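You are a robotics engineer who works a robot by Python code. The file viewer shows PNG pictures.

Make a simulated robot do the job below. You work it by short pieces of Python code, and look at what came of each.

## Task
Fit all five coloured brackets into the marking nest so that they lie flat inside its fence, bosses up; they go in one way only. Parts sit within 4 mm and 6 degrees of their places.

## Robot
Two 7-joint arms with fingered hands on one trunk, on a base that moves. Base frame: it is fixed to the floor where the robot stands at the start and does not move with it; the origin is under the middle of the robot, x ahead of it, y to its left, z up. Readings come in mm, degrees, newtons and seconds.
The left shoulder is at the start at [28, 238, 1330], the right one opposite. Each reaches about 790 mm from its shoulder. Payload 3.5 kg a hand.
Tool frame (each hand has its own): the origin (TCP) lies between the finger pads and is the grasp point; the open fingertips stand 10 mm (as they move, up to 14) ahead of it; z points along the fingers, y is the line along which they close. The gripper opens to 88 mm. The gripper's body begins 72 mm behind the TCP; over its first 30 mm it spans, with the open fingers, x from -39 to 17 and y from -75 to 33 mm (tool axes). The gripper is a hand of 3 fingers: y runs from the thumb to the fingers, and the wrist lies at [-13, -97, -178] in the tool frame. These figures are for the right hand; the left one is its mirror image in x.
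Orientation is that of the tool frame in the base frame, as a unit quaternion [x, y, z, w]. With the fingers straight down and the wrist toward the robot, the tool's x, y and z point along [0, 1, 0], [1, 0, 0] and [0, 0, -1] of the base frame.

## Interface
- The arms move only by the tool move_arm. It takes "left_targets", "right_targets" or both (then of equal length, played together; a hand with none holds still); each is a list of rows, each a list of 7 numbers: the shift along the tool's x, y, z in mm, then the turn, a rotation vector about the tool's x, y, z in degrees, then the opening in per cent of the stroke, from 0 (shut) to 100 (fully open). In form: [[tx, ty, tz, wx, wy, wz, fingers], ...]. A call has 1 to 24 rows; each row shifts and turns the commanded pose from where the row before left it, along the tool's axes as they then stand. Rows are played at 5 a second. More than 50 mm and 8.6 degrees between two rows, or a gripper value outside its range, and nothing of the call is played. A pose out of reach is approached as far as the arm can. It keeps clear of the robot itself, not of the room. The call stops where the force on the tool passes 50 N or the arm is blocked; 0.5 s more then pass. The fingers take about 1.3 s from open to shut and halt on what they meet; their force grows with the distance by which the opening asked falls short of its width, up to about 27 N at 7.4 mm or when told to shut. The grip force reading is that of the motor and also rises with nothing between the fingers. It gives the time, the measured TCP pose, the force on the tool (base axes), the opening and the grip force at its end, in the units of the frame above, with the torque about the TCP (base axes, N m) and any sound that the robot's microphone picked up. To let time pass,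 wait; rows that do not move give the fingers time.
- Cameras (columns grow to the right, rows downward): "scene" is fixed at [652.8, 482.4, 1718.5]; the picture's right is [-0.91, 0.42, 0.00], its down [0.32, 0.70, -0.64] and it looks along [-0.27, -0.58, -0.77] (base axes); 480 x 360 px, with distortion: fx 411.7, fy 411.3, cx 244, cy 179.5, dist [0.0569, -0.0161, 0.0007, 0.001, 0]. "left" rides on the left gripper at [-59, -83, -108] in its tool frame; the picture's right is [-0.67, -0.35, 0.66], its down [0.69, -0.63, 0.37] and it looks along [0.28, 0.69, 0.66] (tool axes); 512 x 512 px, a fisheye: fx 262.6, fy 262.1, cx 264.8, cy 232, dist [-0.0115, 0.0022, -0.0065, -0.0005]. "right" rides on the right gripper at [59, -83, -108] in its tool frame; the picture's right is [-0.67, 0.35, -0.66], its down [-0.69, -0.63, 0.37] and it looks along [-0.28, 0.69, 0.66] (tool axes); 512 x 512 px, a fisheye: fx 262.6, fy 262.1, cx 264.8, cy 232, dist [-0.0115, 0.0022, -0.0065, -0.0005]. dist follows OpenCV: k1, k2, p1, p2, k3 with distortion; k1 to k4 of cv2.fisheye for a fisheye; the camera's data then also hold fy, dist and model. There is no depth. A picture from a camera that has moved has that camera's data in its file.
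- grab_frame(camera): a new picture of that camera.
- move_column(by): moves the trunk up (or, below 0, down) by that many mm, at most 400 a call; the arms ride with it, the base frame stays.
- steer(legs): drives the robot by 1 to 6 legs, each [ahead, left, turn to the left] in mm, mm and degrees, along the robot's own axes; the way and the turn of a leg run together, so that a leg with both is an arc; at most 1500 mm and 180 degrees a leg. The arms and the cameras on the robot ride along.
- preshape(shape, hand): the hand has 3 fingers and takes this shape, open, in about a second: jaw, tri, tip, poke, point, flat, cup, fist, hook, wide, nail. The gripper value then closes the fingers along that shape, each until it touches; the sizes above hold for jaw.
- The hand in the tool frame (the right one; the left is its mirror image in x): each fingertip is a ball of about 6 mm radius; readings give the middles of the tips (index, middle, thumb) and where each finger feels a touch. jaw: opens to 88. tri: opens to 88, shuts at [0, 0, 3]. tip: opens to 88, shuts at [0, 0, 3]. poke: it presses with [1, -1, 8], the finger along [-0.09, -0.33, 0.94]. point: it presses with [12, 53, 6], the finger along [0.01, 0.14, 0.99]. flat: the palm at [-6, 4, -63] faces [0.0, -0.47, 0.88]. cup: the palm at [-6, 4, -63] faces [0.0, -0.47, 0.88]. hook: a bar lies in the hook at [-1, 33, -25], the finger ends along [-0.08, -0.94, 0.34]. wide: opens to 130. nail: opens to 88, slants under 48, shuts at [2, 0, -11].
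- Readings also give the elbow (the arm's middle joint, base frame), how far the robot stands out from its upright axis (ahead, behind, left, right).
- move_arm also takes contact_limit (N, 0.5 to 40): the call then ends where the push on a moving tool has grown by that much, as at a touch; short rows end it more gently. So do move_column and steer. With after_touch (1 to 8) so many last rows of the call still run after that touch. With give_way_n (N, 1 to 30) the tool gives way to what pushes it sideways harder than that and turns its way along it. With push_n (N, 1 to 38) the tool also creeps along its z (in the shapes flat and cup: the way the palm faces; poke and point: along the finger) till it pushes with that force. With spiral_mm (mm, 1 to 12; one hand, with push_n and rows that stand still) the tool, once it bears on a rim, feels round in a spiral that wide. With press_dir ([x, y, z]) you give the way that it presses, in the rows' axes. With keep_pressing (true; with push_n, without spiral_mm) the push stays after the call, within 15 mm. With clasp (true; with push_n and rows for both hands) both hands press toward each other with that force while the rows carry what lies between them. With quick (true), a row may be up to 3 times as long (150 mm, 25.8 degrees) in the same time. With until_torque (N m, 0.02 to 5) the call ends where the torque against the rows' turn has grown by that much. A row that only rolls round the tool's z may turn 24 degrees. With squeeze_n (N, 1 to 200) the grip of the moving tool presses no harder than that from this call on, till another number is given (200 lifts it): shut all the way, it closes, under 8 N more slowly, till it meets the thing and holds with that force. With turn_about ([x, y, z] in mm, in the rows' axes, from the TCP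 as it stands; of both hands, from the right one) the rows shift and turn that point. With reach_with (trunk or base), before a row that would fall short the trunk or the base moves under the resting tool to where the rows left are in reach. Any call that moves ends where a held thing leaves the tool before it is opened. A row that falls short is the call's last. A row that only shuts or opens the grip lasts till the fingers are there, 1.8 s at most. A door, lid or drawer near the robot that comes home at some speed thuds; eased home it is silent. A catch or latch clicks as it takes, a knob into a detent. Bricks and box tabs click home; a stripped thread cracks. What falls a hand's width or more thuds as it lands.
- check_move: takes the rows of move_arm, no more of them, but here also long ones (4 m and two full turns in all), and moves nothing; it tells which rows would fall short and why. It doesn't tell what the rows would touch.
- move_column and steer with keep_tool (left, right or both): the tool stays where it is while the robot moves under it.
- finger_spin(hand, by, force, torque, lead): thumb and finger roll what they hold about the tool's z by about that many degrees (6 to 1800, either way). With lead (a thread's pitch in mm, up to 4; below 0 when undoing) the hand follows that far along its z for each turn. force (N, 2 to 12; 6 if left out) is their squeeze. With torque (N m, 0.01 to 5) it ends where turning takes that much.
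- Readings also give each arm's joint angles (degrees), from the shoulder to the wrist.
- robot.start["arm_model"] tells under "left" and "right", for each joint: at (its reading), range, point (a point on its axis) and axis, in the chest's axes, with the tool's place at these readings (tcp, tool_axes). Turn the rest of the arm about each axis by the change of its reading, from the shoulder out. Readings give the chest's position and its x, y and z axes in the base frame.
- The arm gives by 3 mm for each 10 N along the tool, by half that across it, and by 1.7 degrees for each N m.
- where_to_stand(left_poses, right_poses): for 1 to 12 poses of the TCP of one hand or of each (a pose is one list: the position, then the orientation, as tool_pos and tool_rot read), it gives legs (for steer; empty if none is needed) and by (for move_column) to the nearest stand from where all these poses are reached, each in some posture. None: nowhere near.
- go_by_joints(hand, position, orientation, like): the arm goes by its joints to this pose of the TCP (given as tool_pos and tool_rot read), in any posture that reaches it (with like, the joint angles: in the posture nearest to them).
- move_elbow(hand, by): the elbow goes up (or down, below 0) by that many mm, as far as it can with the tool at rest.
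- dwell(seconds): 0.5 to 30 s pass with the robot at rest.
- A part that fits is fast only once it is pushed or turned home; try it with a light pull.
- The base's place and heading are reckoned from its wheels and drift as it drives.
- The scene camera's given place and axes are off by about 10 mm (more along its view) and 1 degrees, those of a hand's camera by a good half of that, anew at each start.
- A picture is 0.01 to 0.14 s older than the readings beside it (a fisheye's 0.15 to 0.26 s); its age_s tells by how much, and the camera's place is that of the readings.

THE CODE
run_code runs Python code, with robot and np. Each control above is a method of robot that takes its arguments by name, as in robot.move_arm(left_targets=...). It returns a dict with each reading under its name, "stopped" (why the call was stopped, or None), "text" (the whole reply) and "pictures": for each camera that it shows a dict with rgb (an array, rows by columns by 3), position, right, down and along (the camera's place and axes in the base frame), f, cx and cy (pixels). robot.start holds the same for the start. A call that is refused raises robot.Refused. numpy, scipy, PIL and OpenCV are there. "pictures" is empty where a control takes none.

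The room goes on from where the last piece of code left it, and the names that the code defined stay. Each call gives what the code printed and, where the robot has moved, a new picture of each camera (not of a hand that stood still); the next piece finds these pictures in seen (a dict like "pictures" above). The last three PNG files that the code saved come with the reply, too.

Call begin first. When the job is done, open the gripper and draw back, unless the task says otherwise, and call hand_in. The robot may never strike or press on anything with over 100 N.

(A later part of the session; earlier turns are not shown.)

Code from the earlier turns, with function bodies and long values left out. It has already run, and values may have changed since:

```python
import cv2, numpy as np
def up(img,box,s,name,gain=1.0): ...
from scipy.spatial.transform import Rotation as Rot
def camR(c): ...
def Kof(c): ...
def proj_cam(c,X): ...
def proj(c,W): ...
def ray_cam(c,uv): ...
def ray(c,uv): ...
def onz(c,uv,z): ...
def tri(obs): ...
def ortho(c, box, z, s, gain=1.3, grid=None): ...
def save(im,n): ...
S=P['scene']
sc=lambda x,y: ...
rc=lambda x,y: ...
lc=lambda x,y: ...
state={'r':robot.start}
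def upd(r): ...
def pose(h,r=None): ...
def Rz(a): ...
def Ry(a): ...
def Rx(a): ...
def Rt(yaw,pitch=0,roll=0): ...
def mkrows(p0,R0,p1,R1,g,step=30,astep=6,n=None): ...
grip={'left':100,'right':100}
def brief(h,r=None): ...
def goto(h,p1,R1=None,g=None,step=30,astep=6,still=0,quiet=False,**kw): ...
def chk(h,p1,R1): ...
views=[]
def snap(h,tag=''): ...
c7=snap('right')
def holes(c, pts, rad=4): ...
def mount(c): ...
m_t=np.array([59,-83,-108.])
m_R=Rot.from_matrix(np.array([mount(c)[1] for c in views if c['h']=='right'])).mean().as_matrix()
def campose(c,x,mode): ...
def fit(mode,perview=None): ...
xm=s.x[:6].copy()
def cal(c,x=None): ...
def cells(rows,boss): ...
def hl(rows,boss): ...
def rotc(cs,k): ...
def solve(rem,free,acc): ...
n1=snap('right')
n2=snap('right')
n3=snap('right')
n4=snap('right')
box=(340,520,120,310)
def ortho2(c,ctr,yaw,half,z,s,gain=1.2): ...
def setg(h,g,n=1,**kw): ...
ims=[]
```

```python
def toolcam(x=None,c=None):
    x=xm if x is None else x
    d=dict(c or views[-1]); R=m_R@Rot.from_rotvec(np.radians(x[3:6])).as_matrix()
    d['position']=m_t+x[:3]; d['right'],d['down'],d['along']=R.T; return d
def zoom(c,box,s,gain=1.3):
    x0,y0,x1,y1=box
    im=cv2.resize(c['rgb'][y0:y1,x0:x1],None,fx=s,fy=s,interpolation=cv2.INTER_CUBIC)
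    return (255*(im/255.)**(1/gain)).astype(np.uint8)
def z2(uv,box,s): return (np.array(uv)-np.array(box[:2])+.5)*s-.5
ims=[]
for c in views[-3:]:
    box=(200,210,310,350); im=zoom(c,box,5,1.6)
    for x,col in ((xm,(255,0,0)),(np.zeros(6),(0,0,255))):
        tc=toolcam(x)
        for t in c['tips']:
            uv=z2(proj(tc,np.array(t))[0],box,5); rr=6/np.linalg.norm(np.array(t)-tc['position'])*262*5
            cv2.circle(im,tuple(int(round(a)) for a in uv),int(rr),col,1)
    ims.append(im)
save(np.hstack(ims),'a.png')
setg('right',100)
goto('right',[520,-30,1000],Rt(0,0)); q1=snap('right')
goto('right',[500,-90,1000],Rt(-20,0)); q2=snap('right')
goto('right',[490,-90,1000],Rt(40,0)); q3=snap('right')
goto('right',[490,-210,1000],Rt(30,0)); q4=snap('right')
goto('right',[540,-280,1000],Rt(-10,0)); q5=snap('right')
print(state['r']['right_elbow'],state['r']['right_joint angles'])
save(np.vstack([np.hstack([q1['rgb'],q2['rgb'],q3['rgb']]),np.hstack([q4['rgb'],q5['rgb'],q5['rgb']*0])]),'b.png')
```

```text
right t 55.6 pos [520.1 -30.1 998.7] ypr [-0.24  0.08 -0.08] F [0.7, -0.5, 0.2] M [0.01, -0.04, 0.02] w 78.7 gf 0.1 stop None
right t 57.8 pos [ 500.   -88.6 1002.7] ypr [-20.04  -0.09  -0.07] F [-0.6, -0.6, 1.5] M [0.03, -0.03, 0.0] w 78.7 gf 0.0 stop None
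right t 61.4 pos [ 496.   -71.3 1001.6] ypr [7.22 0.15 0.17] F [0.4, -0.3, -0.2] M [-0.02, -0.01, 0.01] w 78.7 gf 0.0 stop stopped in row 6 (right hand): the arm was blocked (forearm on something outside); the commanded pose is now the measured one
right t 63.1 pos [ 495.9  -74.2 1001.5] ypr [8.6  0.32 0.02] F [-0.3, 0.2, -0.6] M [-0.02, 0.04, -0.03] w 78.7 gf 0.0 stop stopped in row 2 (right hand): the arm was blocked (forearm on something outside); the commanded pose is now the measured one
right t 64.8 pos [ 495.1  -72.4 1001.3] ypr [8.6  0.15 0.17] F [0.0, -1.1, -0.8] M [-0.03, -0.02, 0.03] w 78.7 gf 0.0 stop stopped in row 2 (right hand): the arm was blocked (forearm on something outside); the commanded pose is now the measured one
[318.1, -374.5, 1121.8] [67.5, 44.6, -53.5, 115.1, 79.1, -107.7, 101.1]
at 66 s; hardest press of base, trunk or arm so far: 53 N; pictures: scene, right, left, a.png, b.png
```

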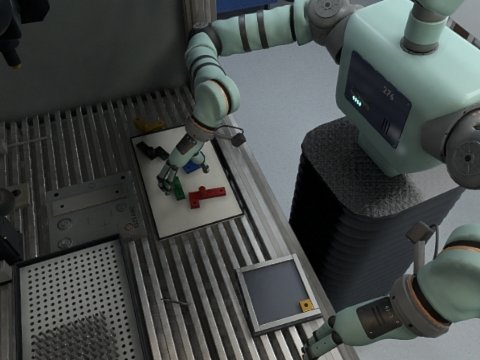

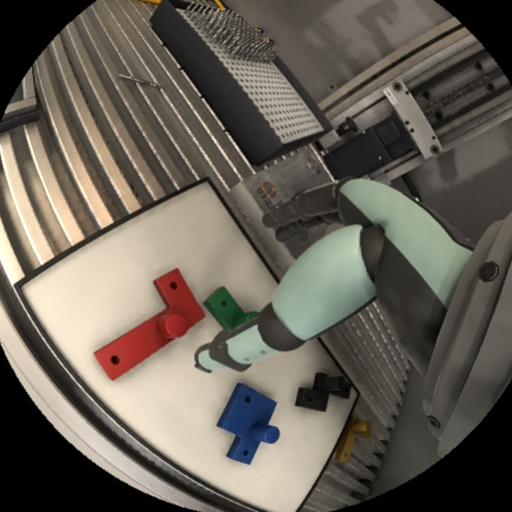

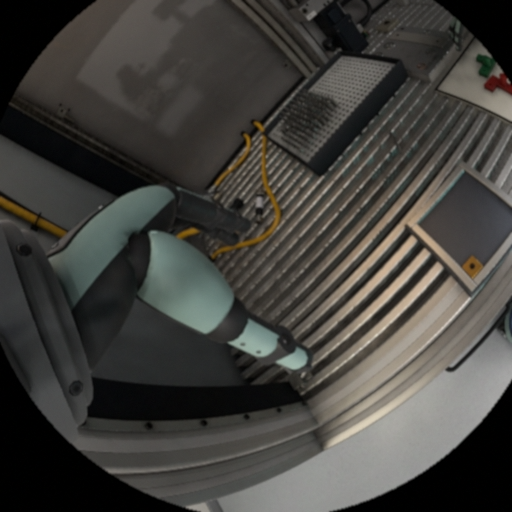

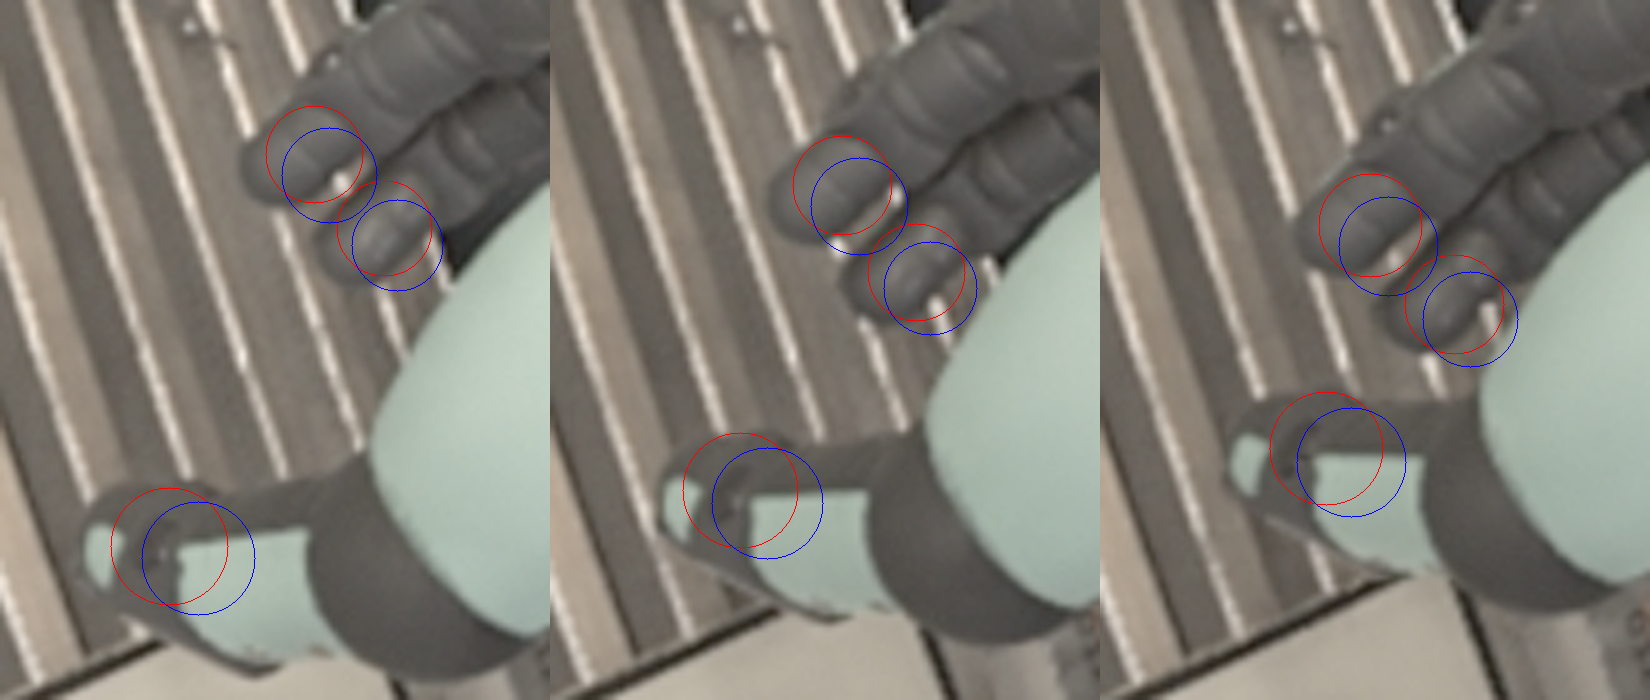

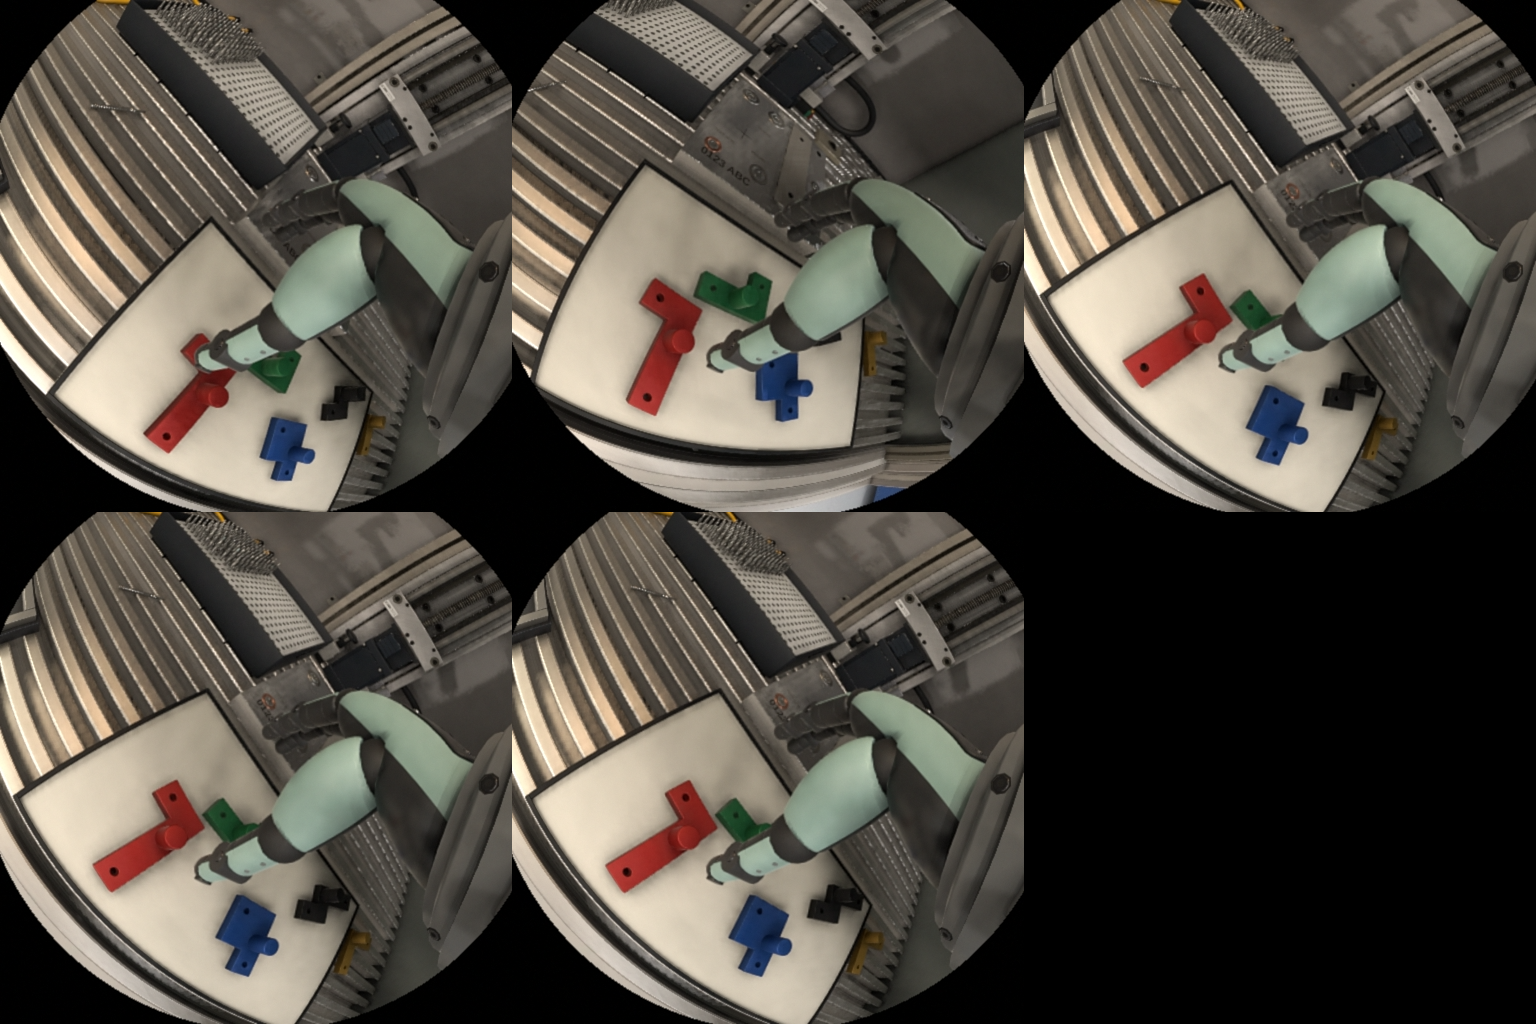

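```python
class Halt(Exception): pass
_goto=goto
def goto(*a,ok=False,**k):
    r=_goto(*a,**k)
    if r['stopped'] and not ok: raise Halt(r['stopped'])
    return r
p,R=pose('right')
goto('right',p+[0,15,0],Rt(5),step=8); print(state['r']['right_elbow'],state['r']['right_joint angles'])
goto('right',p+[0,45,5],Rt(5),step=10); print(state['r']['right_elbow'],state['r']['right_joint angles'])
print(state['r']['text'])
```

```text
right t 68.6 pos [ 496.5  -60.8 1004.1] ypr [ 5.11  0.01 -0.16] F [0.1, 0.0, 0.7] M [0.03, -0.02, 0.01] w 78.7 gf 0.1 stop None
[326.0, -357.5, 1129.3] [70.3, 41.3, -55.8, 113.1, 79.7, -112.0, 108.1]
right t 69.8 pos [ 494.8  -27.2 1002.9] ypr [ 4.62 -0.16 -0.01] F [0.6, -0.3, 0.1] M [0.02, 0.0, 0.01] w 78.7 gf 0.1 stop None
[340.9, -328.7, 1129.7] [73.1, 36.0, -57.9, 110.0, 79.8, -114.2, 112.2]
clock: 69.8
left_tool_pos: [439.2, 391.2, 1170.8]
left_tool_rot: [0.765, 0.644, -0.002, 0.002]
left_ft_force: [-0.6, 0.3, -1.1]
left_moment: [-0.02, 0.01, -0.01]
left_gripper_width: 87.9
left_finger_force: 0.0
left_shape: jaw
left_fingertips: [[-5.6, 49.3, 1.8], [9.2, 49.7, 2.7], [0.0, -50.1, 1.7]]
left_joint angles: [27.9, 96.8, 4.4, 111.1, 120.8, -90.6, 47.6]
left_elbow: [101.4, 534.3, 1241.9]
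right_tool_pos: [494.8, -27.2, 1002.9]
right_tool_rot: [0.678, 0.735, 0.001, 0.001]
right_ft_force: [0.6, -0.3, 0.1]
right_moment: [0.02, 0.0, 0.01]
right_gripper_width: 78.7
right_finger_force: 0.1
right_shape: tri
right_fingertips: [[6.9, 49.4, 2.0], [-7.4, 50.4, 3.2], [-0.4, -49.3, 1.0]]
right_joint angles: [73.1, 36.0, -57.9, 110.0, 79.8, -114.2, 112.2]
right_elbow: [340.9, -328.7, 1129.7]
right joints allow a turn about the tool's z of: [40.0, -150.0]
trunk travel left (down, up): [-267.0, 187.0]
robot x, y, heading: [-1.3, 3.6, -0.1]
stands out: [559.0, 230.0, 601.0, 388.0]
chest position: [2.4, 2.3, 1191.4]
chest axes: [[0.9953, 0.0016, -0.0965], [-0.0017, 1.0, -0.0015], [0.0965, 0.0017, 0.9953]]
hardest press of base, trunk or arm so far: 53 N
stops so far: 3
at 70 s; hardest press of base, trunk or arm so far: 53 N; pictures: scene, right
```

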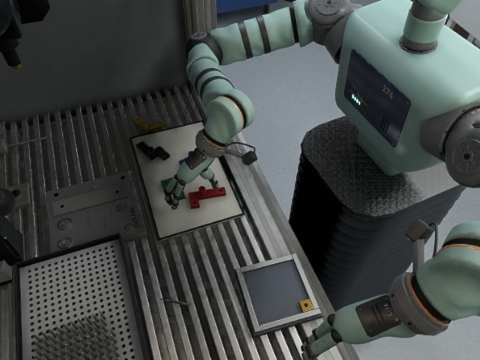

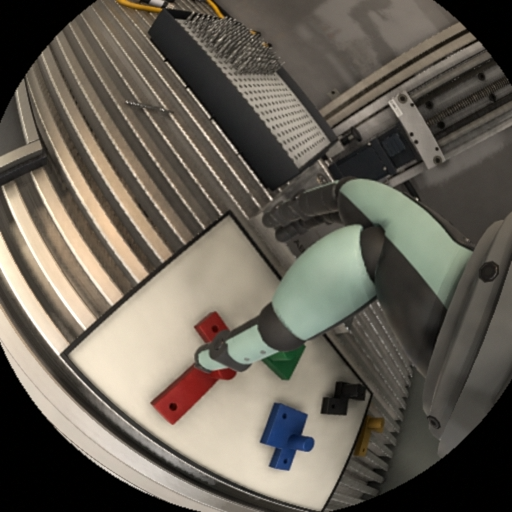

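```python
print('wall foot',onz(cal(n3),[(160,8),(245,75)],0))
lv=[v for v in views if v['h']=='left'][-1]
save(np.hstack([ortho(lv,(-600,1200,-200,2200),0,0.35,1.2,200),ortho(cal(n3),(-600,1200,-200,2200),0,0.35,1.2,200)]),'a.png')
AM=robot.start['arm_model']
def fk(h,q,chest=None):
    m=AM[h]; Rm=np.eye(3); t=np.zeros(3); pts=[]
    for i in range(7):
        p=np.array(m['point'][i]); a=np.array(m['axis'][i]); a=a/np.linalg.norm(a)
        pts.append(Rm@p+t)
        Ri=Rot.from_rotvec(a*np.radians(q[i]-m['at'][i])).as_matrix()
        t=t+Rm@(p-Ri@p); Rm=Rm@Ri
    pts.append(Rm@np.array(m['tcp'])+t); RT=Rm@np.array(m['tool_axes']).T
    cp,cR=chest if chest else (np.array(state['r']['chest position']),np.array(state['r']['chest axes']).T)
    return np.array(pts)@cR.T+cp, cR@RT
pts,RT=fk('right',state['r']['right_joint angles']); print(pts,RT)
pts,RT=fk('right',[67.5, 44.6, -53.5, 115.1, 79.1, -107.7, 101.1]); print(pts)
print(onz(cal(c7),[(295,422),(300,440),(297,408)],915))
```

```text
wall foot [[-872.42 2374.43    0.  ]
 [ 238.28 2323.83    0.  ]]
[[  39.73 -170.94 1189.17]
 [  60.07 -234.06 1200.96]
 [ 140.17 -269.17 1178.19]
 [ 339.45 -325.15 1128.93]
 [ 376.87 -237.86 1142.6 ]
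 [ 396.16  -48.78 1183.33]
 [ 429.46  -46.   1139.61]
 [ 492.62  -27.74 1006.08]] [[-0.08  1.    0.  ]
 [ 1.    0.08  0.  ]
 [ 0.    0.01 -1.  ]]
[[  39.73 -170.94 1189.17]
 [  59.26 -234.61 1199.28]
 [ 131.51 -283.36 1175.38]
 [ 316.91 -373.79 1123.23]
 [ 362.19 -290.54 1138.29]
 [ 398.71 -104.63 1181.71]
 [ 431.34  -99.49 1137.7 ]
 [ 491.89  -76.71 1003.66]]
[[ 308.83 -432.71  915.  ]
 [ 271.02 -444.41  915.  ]
 [ 332.39 -436.04  915.  ]]
at 70 s; hardest press of base, trunk or arm so far: 53 N; pictures: a.png
```

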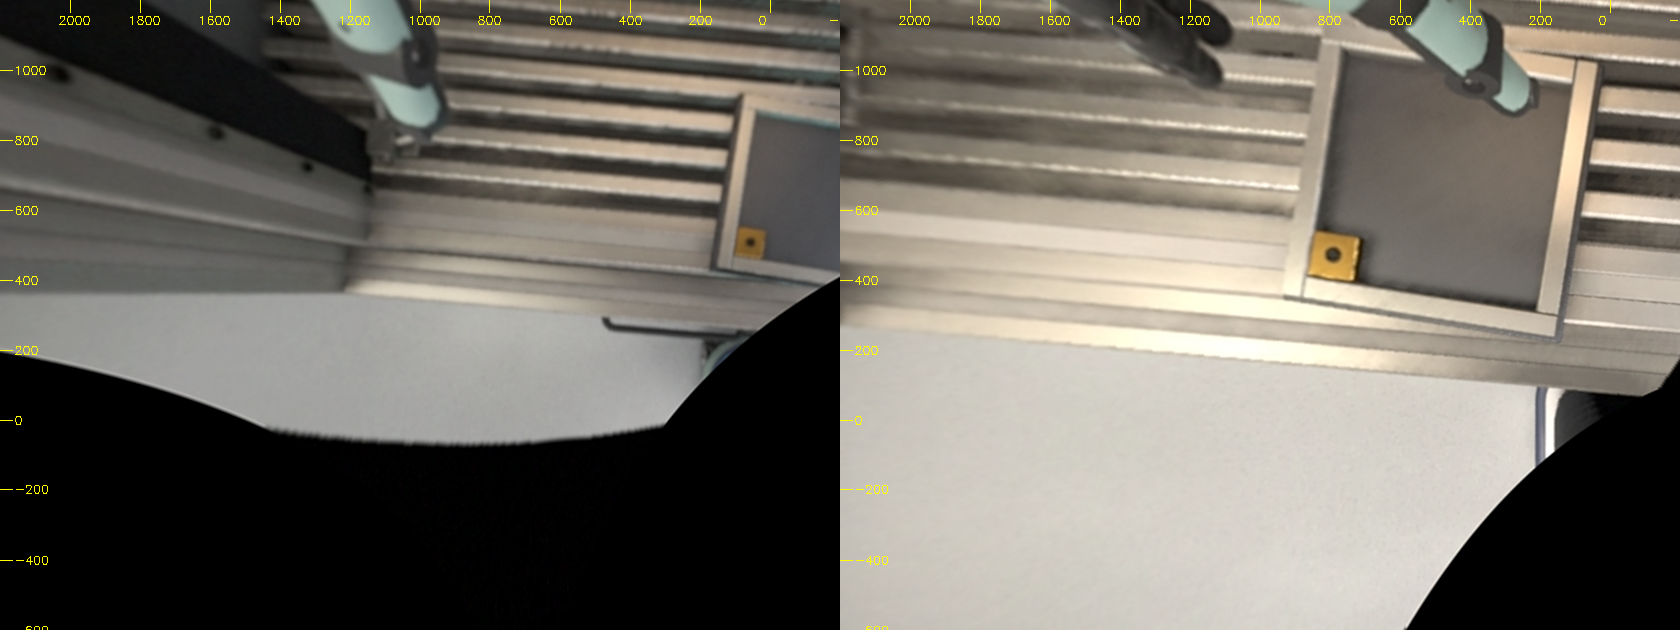

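```python
goto('right',[490,0,1060],Rt(5),step=15); print(state['r']['right_elbow'])
for p,R in [([300,330,1150],Rt(-10)),([300,300,1150],Rt(-30)),([280,330,1100],Rt(-10)),([320,300,1130],Rt(-20))]:
    print(p,chk('left',p,R))
```

```text
right t 73.3 pos [ 487.9    0.4 1063.1] ypr [5.27 0.48 0.18] F [0.2, -0.5, 1.4] M [0.0, 0.03, 0.01] w 78.7 gf 0.2 stop None
[355.9, -298.9, 1173.7]
[300, 330, 1150] every row is in reach
left fingertips at the last pose, as now bent (base frame): [[346.0, 317.0, 1148.0], [350.0, 331.0, 1147.0], [250.0, 339.0, 1149.0]]
[300, 300, 1150] every row is in reach
left fingertips at the last pose, as now bent (base frame): [[339.0, 272.0, 1147.0], [347.0, 283.0, 1146.0], [256.0, 326.0, 1149.0]]
[280, 330, 1100] left hand would fall short: row 5 (row 5: joint 4 at its end (1 is at the shoulder); short by 23.0 mm and 0.0 degrees; the last pose is in reach with the trunk moved by -100.0 mm; with reach_with the robot looks for a place from which the rows are in reach)
left fingertips at the last pose, as now bent (base frame): [[326.0, 317.0, 1098.0], [330.0, 331.0, 1097.0], [230.0, 339.0, 1099.0]]
[320, 300, 1130] every row is in reach
left fingertips at the last pose, as now bent (base frame): [[363.0, 279.0, 1128.0], [369.0, 292.0, 1127.0], [272.0, 318.0, 1129.0]]
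at 74 s; hardest press of base, trunk or arm so far: 53 N; pictures: scene, right
```

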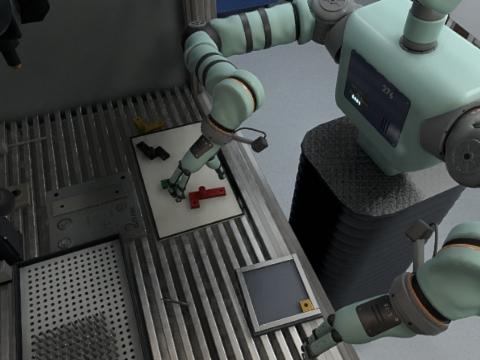

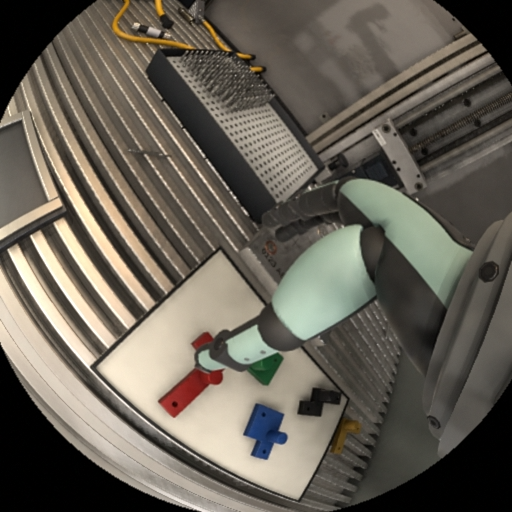

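```python
goto('left',[300,300,1150],Rt(-30),step=25); print(state['r']['left_elbow'])
print(fk('left',state['r']['left_joint angles'])[0])
r=upd(robot.steer(legs=[[-60,0,0]])); print(r['stopped'],r['robot x, y, heading'])
if r['stopped']: raise Halt
r=upd(robot.steer(legs=[[0,200,0]])); print(r['text'])
```

```text
left t 77.9 pos [ 297.4  301.9 1149.6] ypr [-29.9   -0.03   0.51] F [1.1, 0.1, -0.6] M [-0.02, -0.01, -0.03] w 87.9 gf 0.1 stop None
[58.5, 541.7, 1173.6]
[[  38.63  174.76 1188.8 ]
 [  38.78  242.18 1188.68]
 [  38.26  331.98 1178.89]
 [  58.97  543.76 1174.44]
 [ 120.89  498.42 1232.15]
 [ 216.81  359.68 1328.62]
 [ 245.56  343.35 1284.71]
 [ 294.9   301.16 1150.72]]
None [-58.0, 4.1, 0.1]
clock: 81.9
left_tool_pos: [231.7, 504.4, 1149.1]
left_tool_rot: [0.865, 0.502, 0.001, -0.001]
left_ft_force: [0.4, -0.4, -0.6]
left_moment: [0.03, 0.01, 0.0]
left_gripper_width: 87.9
left_finger_force: 0.1
left_shape: jaw
left_fingertips: [[-5.6, 49.3, 1.8], [9.2, 49.7, 2.7], [0.0, -50.1, 1.7]]
left_joint angles: [0.9, 84.0, 44.9, 140.0, 136.4, -103.5, 54.3]
left_elbow: [-3.9, 746.4, 1174.9]
right_tool_pos: [425.2, 203.2, 1062.4]
right_tool_rot: [0.673, 0.739, -0.001, -0.002]
right_ft_force: [0.3, 1.0, 0.5]
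right_moment: [0.0, 0.0, -0.03]
right_gripper_width: 79.3
right_finger_force: 0.1
right_shape: tri
right_fingertips: [[6.9, 49.4, 2.0], [-7.4, 50.4, 3.2], [-0.4, -49.3, 1.0]]
right_joint angles: [82.6, 33.8, -56.9, 107.4, 90.9, -119.8, 116.7]
right_elbow: [293.0, -95.2, 1174.2]
trunk travel left (down, up): [-267.0, 187.0]
robot x, y, heading: [-63.6, 205.6, 0.4]
stands out: [554.0, 250.0, 613.0, 359.0]
chest position: [-61.9, 205.0, 1191.8]
chest axes: [[0.9954, 0.0042, -0.0961], [-0.0044, 1.0, -0.002], [0.0961, 0.0025, 0.9954]]
hardest press of base, trunk or arm so far: 53 N
stops so far: 3
at 82 s; hardest press of base, trunk or arm so far: 53 N; pictures: scene, right, left
```

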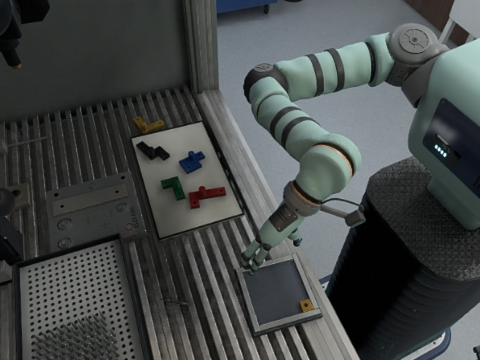

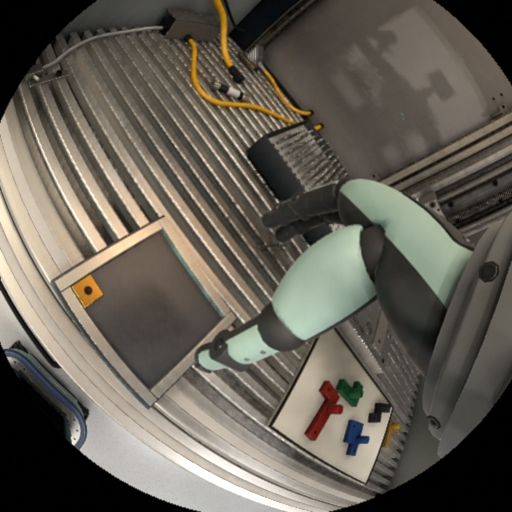

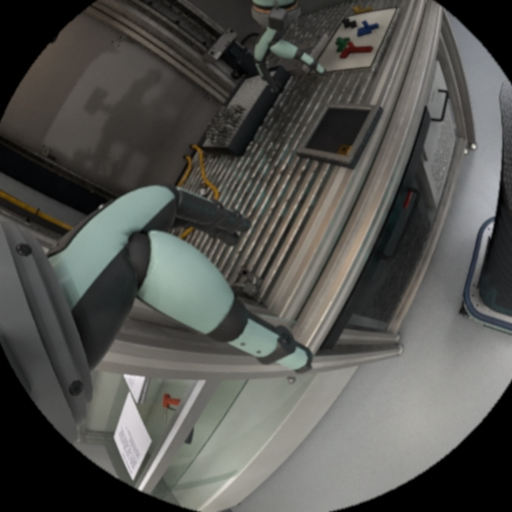

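```python
box=(390,600,-200,20)
vv=[views[-6],q1,q2,q3,q4,q5]
print([(v['tp'],v['tag']) for v in vv])
ims=[ortho(cal(v),box,930,2.3,1.3,20) for v in vv]
save(np.vstack([np.hstack(ims[:3]),np.hstack(ims[3:])]),'a.png')
save(np.hstack([ortho(S,(380,640,-440,20),930,1.8,1.5,20),ortho(seen['scene'],(380,640,-440,20),930,1.8,1.5,20)]),'b.png')
```

```text
[(array([ 478.5,   60.4, 1052.8]), 'tri18'), (array([520. , -29.6, 999.1]), ''), (array([ 499.6,  -88.8, 1003.1]), ''), (array([ 495.3,  -69.8, 1001. ]), ''), (array([ 495.9,  -74.2, 1001.5]), ''), (array([ 494.9,  -72.7, 1001. ]), '')]
at 82 s; hardest press of base, trunk or arm so far: 53 N; pictures: a.png, b.png
```

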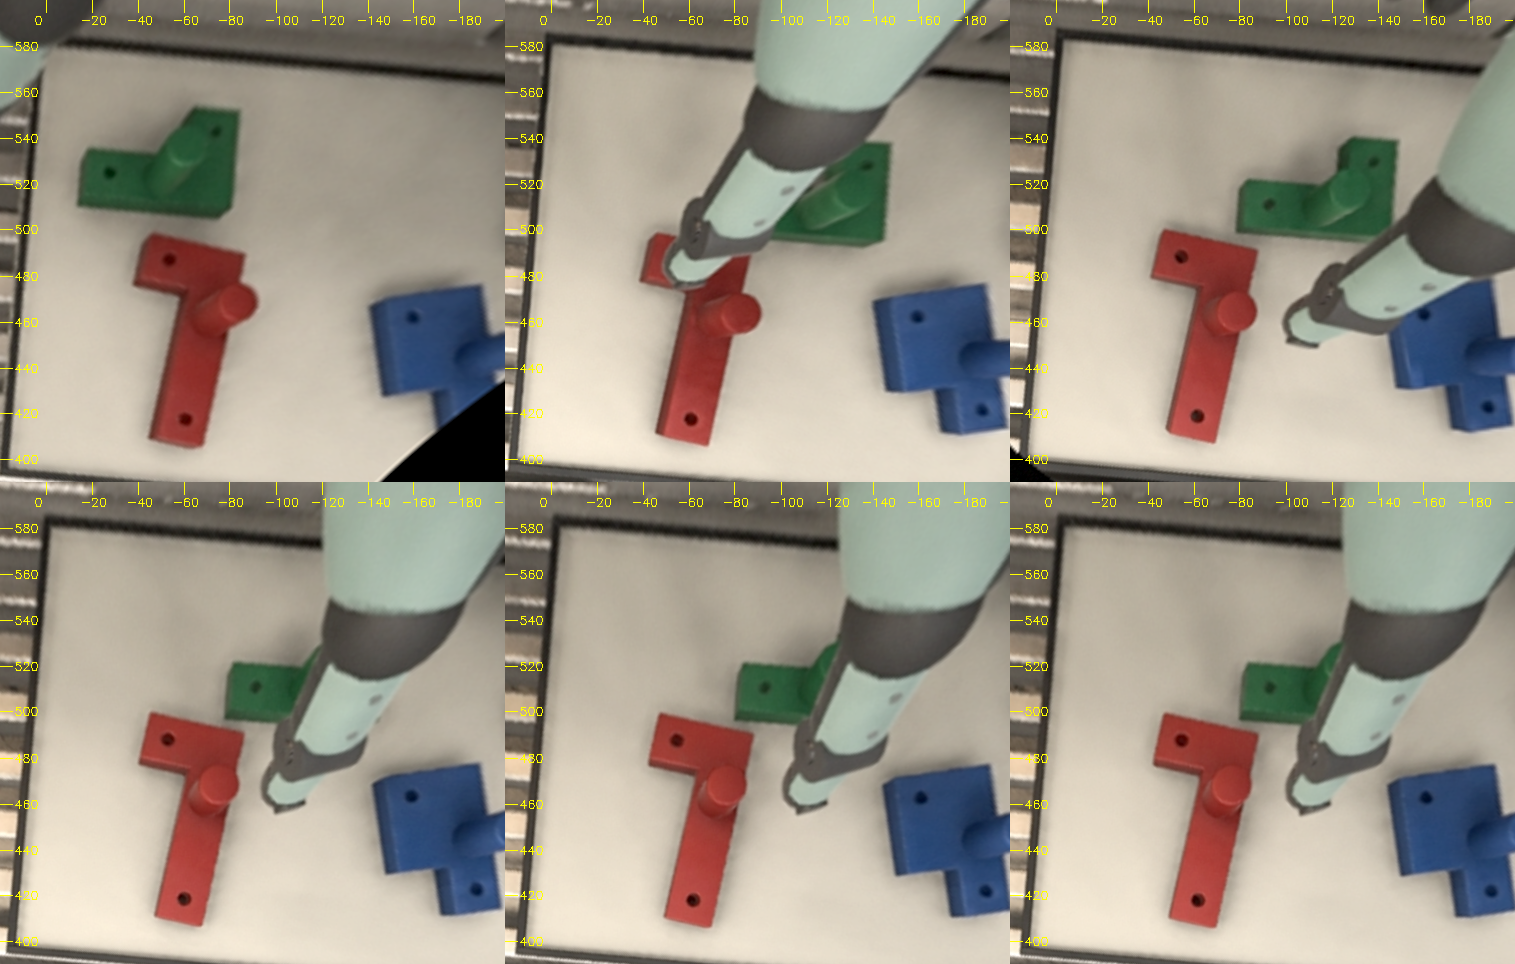

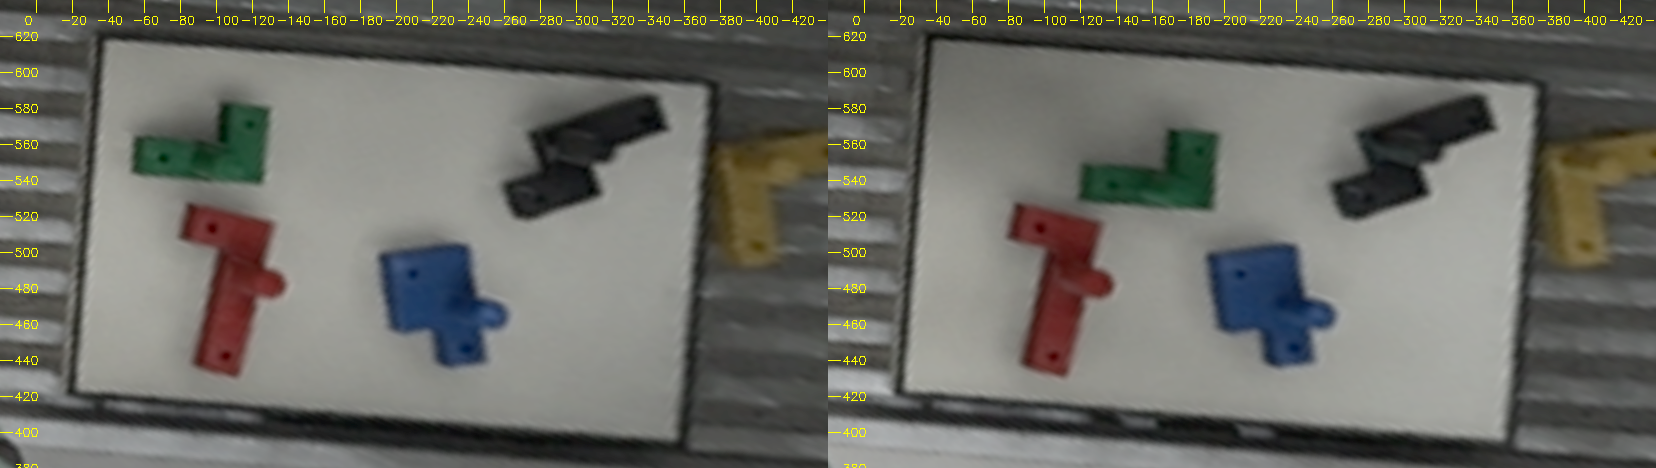

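```python
def clearance():
    pts,_=fk('right',state['r']['right_joint angles'])
    seg=np.vstack([np.linspace(pts[i],pts[i+1],12) for i in range(2,7)])
    dx=np.maximum(np.maximum(265-seg[:,0],seg[:,0]-345),0); dy=np.maximum(seg[:,1]+428,0)
    return 'post %.0f wall %.0f low %.0f elbow %s q %s'%(np.hypot(dx,dy).min(),seg[:,1].min()+490,seg[:36,2].min()-915,pts[3].round(),state['r']['right_joint angles'])
print(clearance())
for n,p,ys in [('green',(508,-116),(-20,0,20)),('red',(461,-72),(80,100)),('blue',(443,-184),(0,30)),('black',(528,-240),(-20,0,20)),('yellow',(513,-335),(-40,-20,0)),('nest',(440,232),(0,60,90,110)),('nest',(372,199),(0,20,60))]:
    for y in ys: print(n,y,chk('right',[p[0],p[1],945],Rt(y)).split('\n')[0][:230])
```

```text
post 332 wall 394 low 259 elbow [ 291.  -96. 1174.] q [82.6, 33.8, -56.9, 107.4, 90.9, -119.8, 116.7]
green -20 every row is in reach
green 0 every row is in reach
green 20 every row is in reach
red 80 every row is in reach
red 100 every row is in reach
blue 0 every row is in reach
blue 30 every row is in reach
black -20 every row is in reach
black 0 every row is in reach
black 20 every row is in reach
yellow -40 every row is in reach
yellow -20 every row is in reach
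yellow 0 every row is in reach
nest 0 every row is in reach
nest 60 every row is in reach
nest 90 every row is in reach
nest 110 every row is in reach
nest 0 every row is in reach
nest 20 every row is in reach
nest 60 every row is in reach
at 86 s; hardest press of base, trunk or arm so far: 53 N; pictures: scene
```

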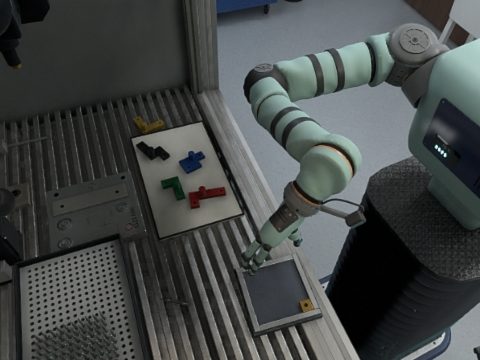

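```python
V2=[]
for p,R in [([470,60,1030],Rt(10,0,0)),([500,-70,1010],Rt(10,0,0)),([480,-110,1010],Rt(60,0,0)),([500,-170,1020],Rt(30,12,15))]:
    goto('right',p,R,quiet=True); V2.append(snap('right')); print(clearance())
save(np.vstack([np.hstack([v['rgb'] for v in V2[:2]]),np.hstack([v['rgb'] for v in V2[2:4]])]),'a.png')
```

```text
post 221 wall 281 low 218 elbow [ 233. -209. 1133.] q [64.4, 52.2, -44.2, 109.5, 82.7, -101.1, 83.1]
post 184 wall 223 low 215 elbow [ 175. -267. 1130.] q [52.2, 64.1, -35.0, 102.2, 83.0, -84.0, 57.5]
post 163 wall 219 low 210 elbow [ 168. -271. 1125.] q [49.5, 63.9, -26.1, 83.5, 122.5, -90.1, -12.8]
post 153 wall 215 low 246 elbow [ 192. -260. 1161.] q [61.0, 65.0, -36.2, 64.4, 126.2, -98.4, 14.5]
at 100 s; hardest press of base, trunk or arm so far: 53 N; pictures: scene, right, a.png
```

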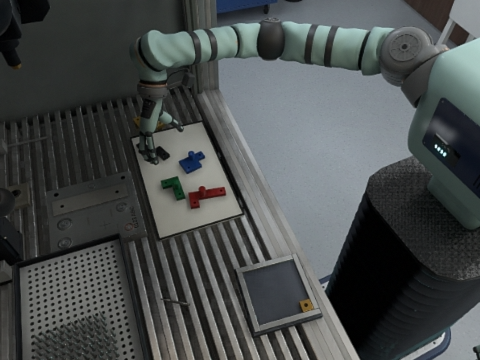

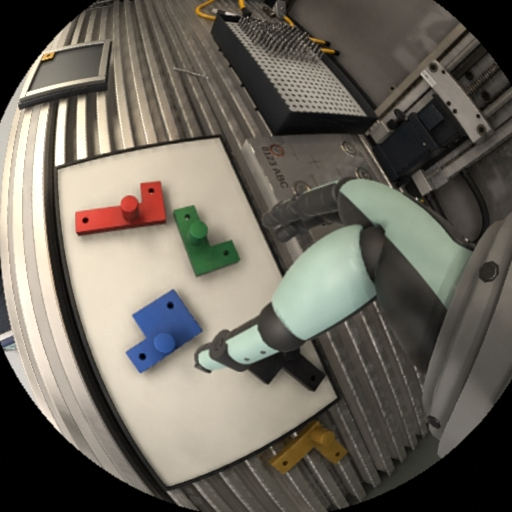

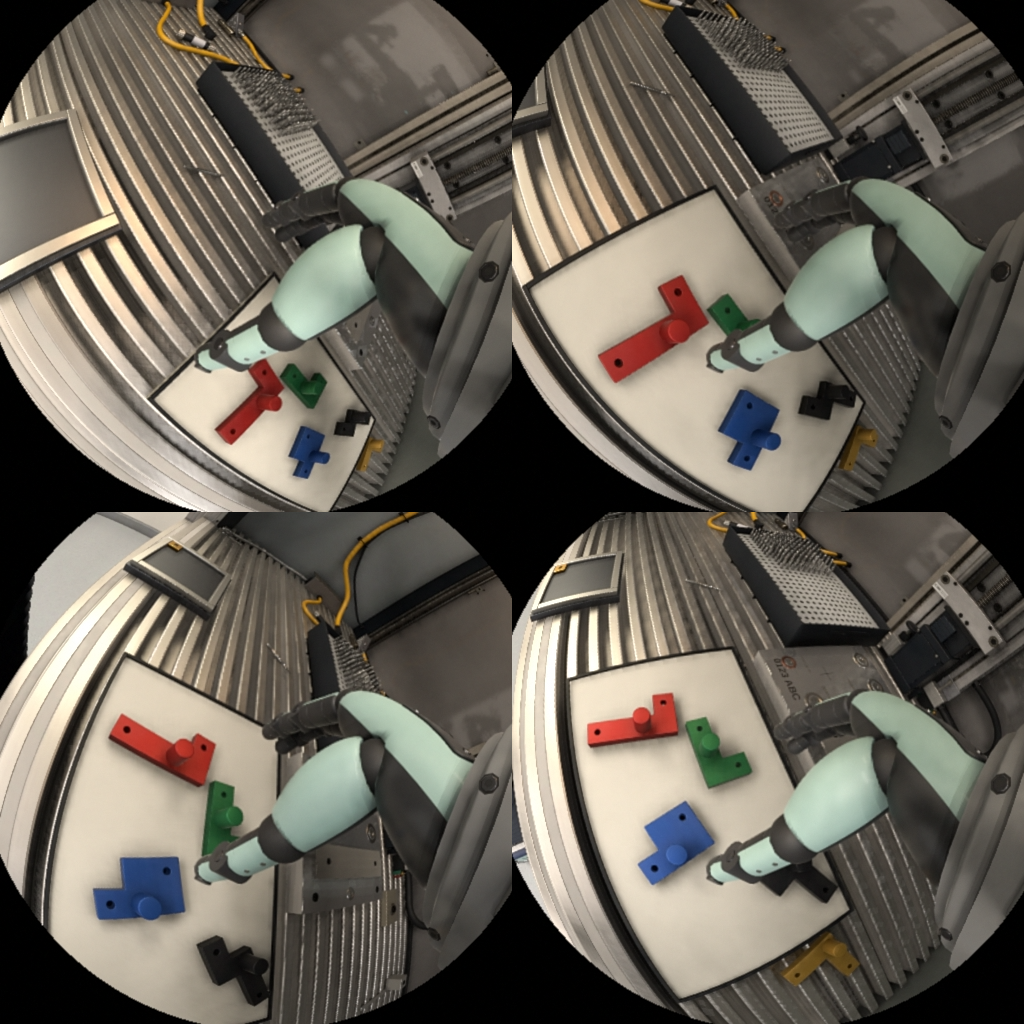

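```python
for p,R in [([520,-260,1020],Rt(0,10,0)),([500,-320,1010],Rt(-15,0,0)),([450,-200,1030],Rt(-10,-10,-15)),([520,-130,1040],Rt(-30,25,-10))]:
    goto('right',p,R,quiet=True); V2.append(snap('right')); print(clearance())
save(np.vstack([np.hstack([v['rgb'] for v in V2[4:6]]),np.hstack([v['rgb'] for v in V2[6:8]])]),'a.png')
box=(390,570,-400,-20)
save(np.vstack([np.hstack([ortho(cal(V2[i+j]),box,930,2,1.4,20) for j in (0,1)]) for i in (0,2,4,6)]),'b.png')
```

```text
post 131 wall 192 low 262 elbow [ 166. -282. 1177.] q [59.2, 72.3, -39.5, 69.7, 102.0, -85.0, 33.1]
post 105 wall 160 low 266 elbow [ 114. -312. 1181.] q [46.7, 81.5, -36.5, 78.3, 90.3, -67.8, 44.3]
post 171 wall 172 low 272 elbow [  97. -318. 1196.] q [45.3, 86.2, -39.3, 117.6, 67.1, -85.8, 82.5]
post 229 wall 290 low 278 elbow [ 249. -200. 1193.] q [77.9, 54.7, -52.2, 64.9, 110.2, -124.7, 90.3]
at 112 s; hardest press of base, trunk or arm so far: 53 N; pictures: scene, right, a.png, b.png
```

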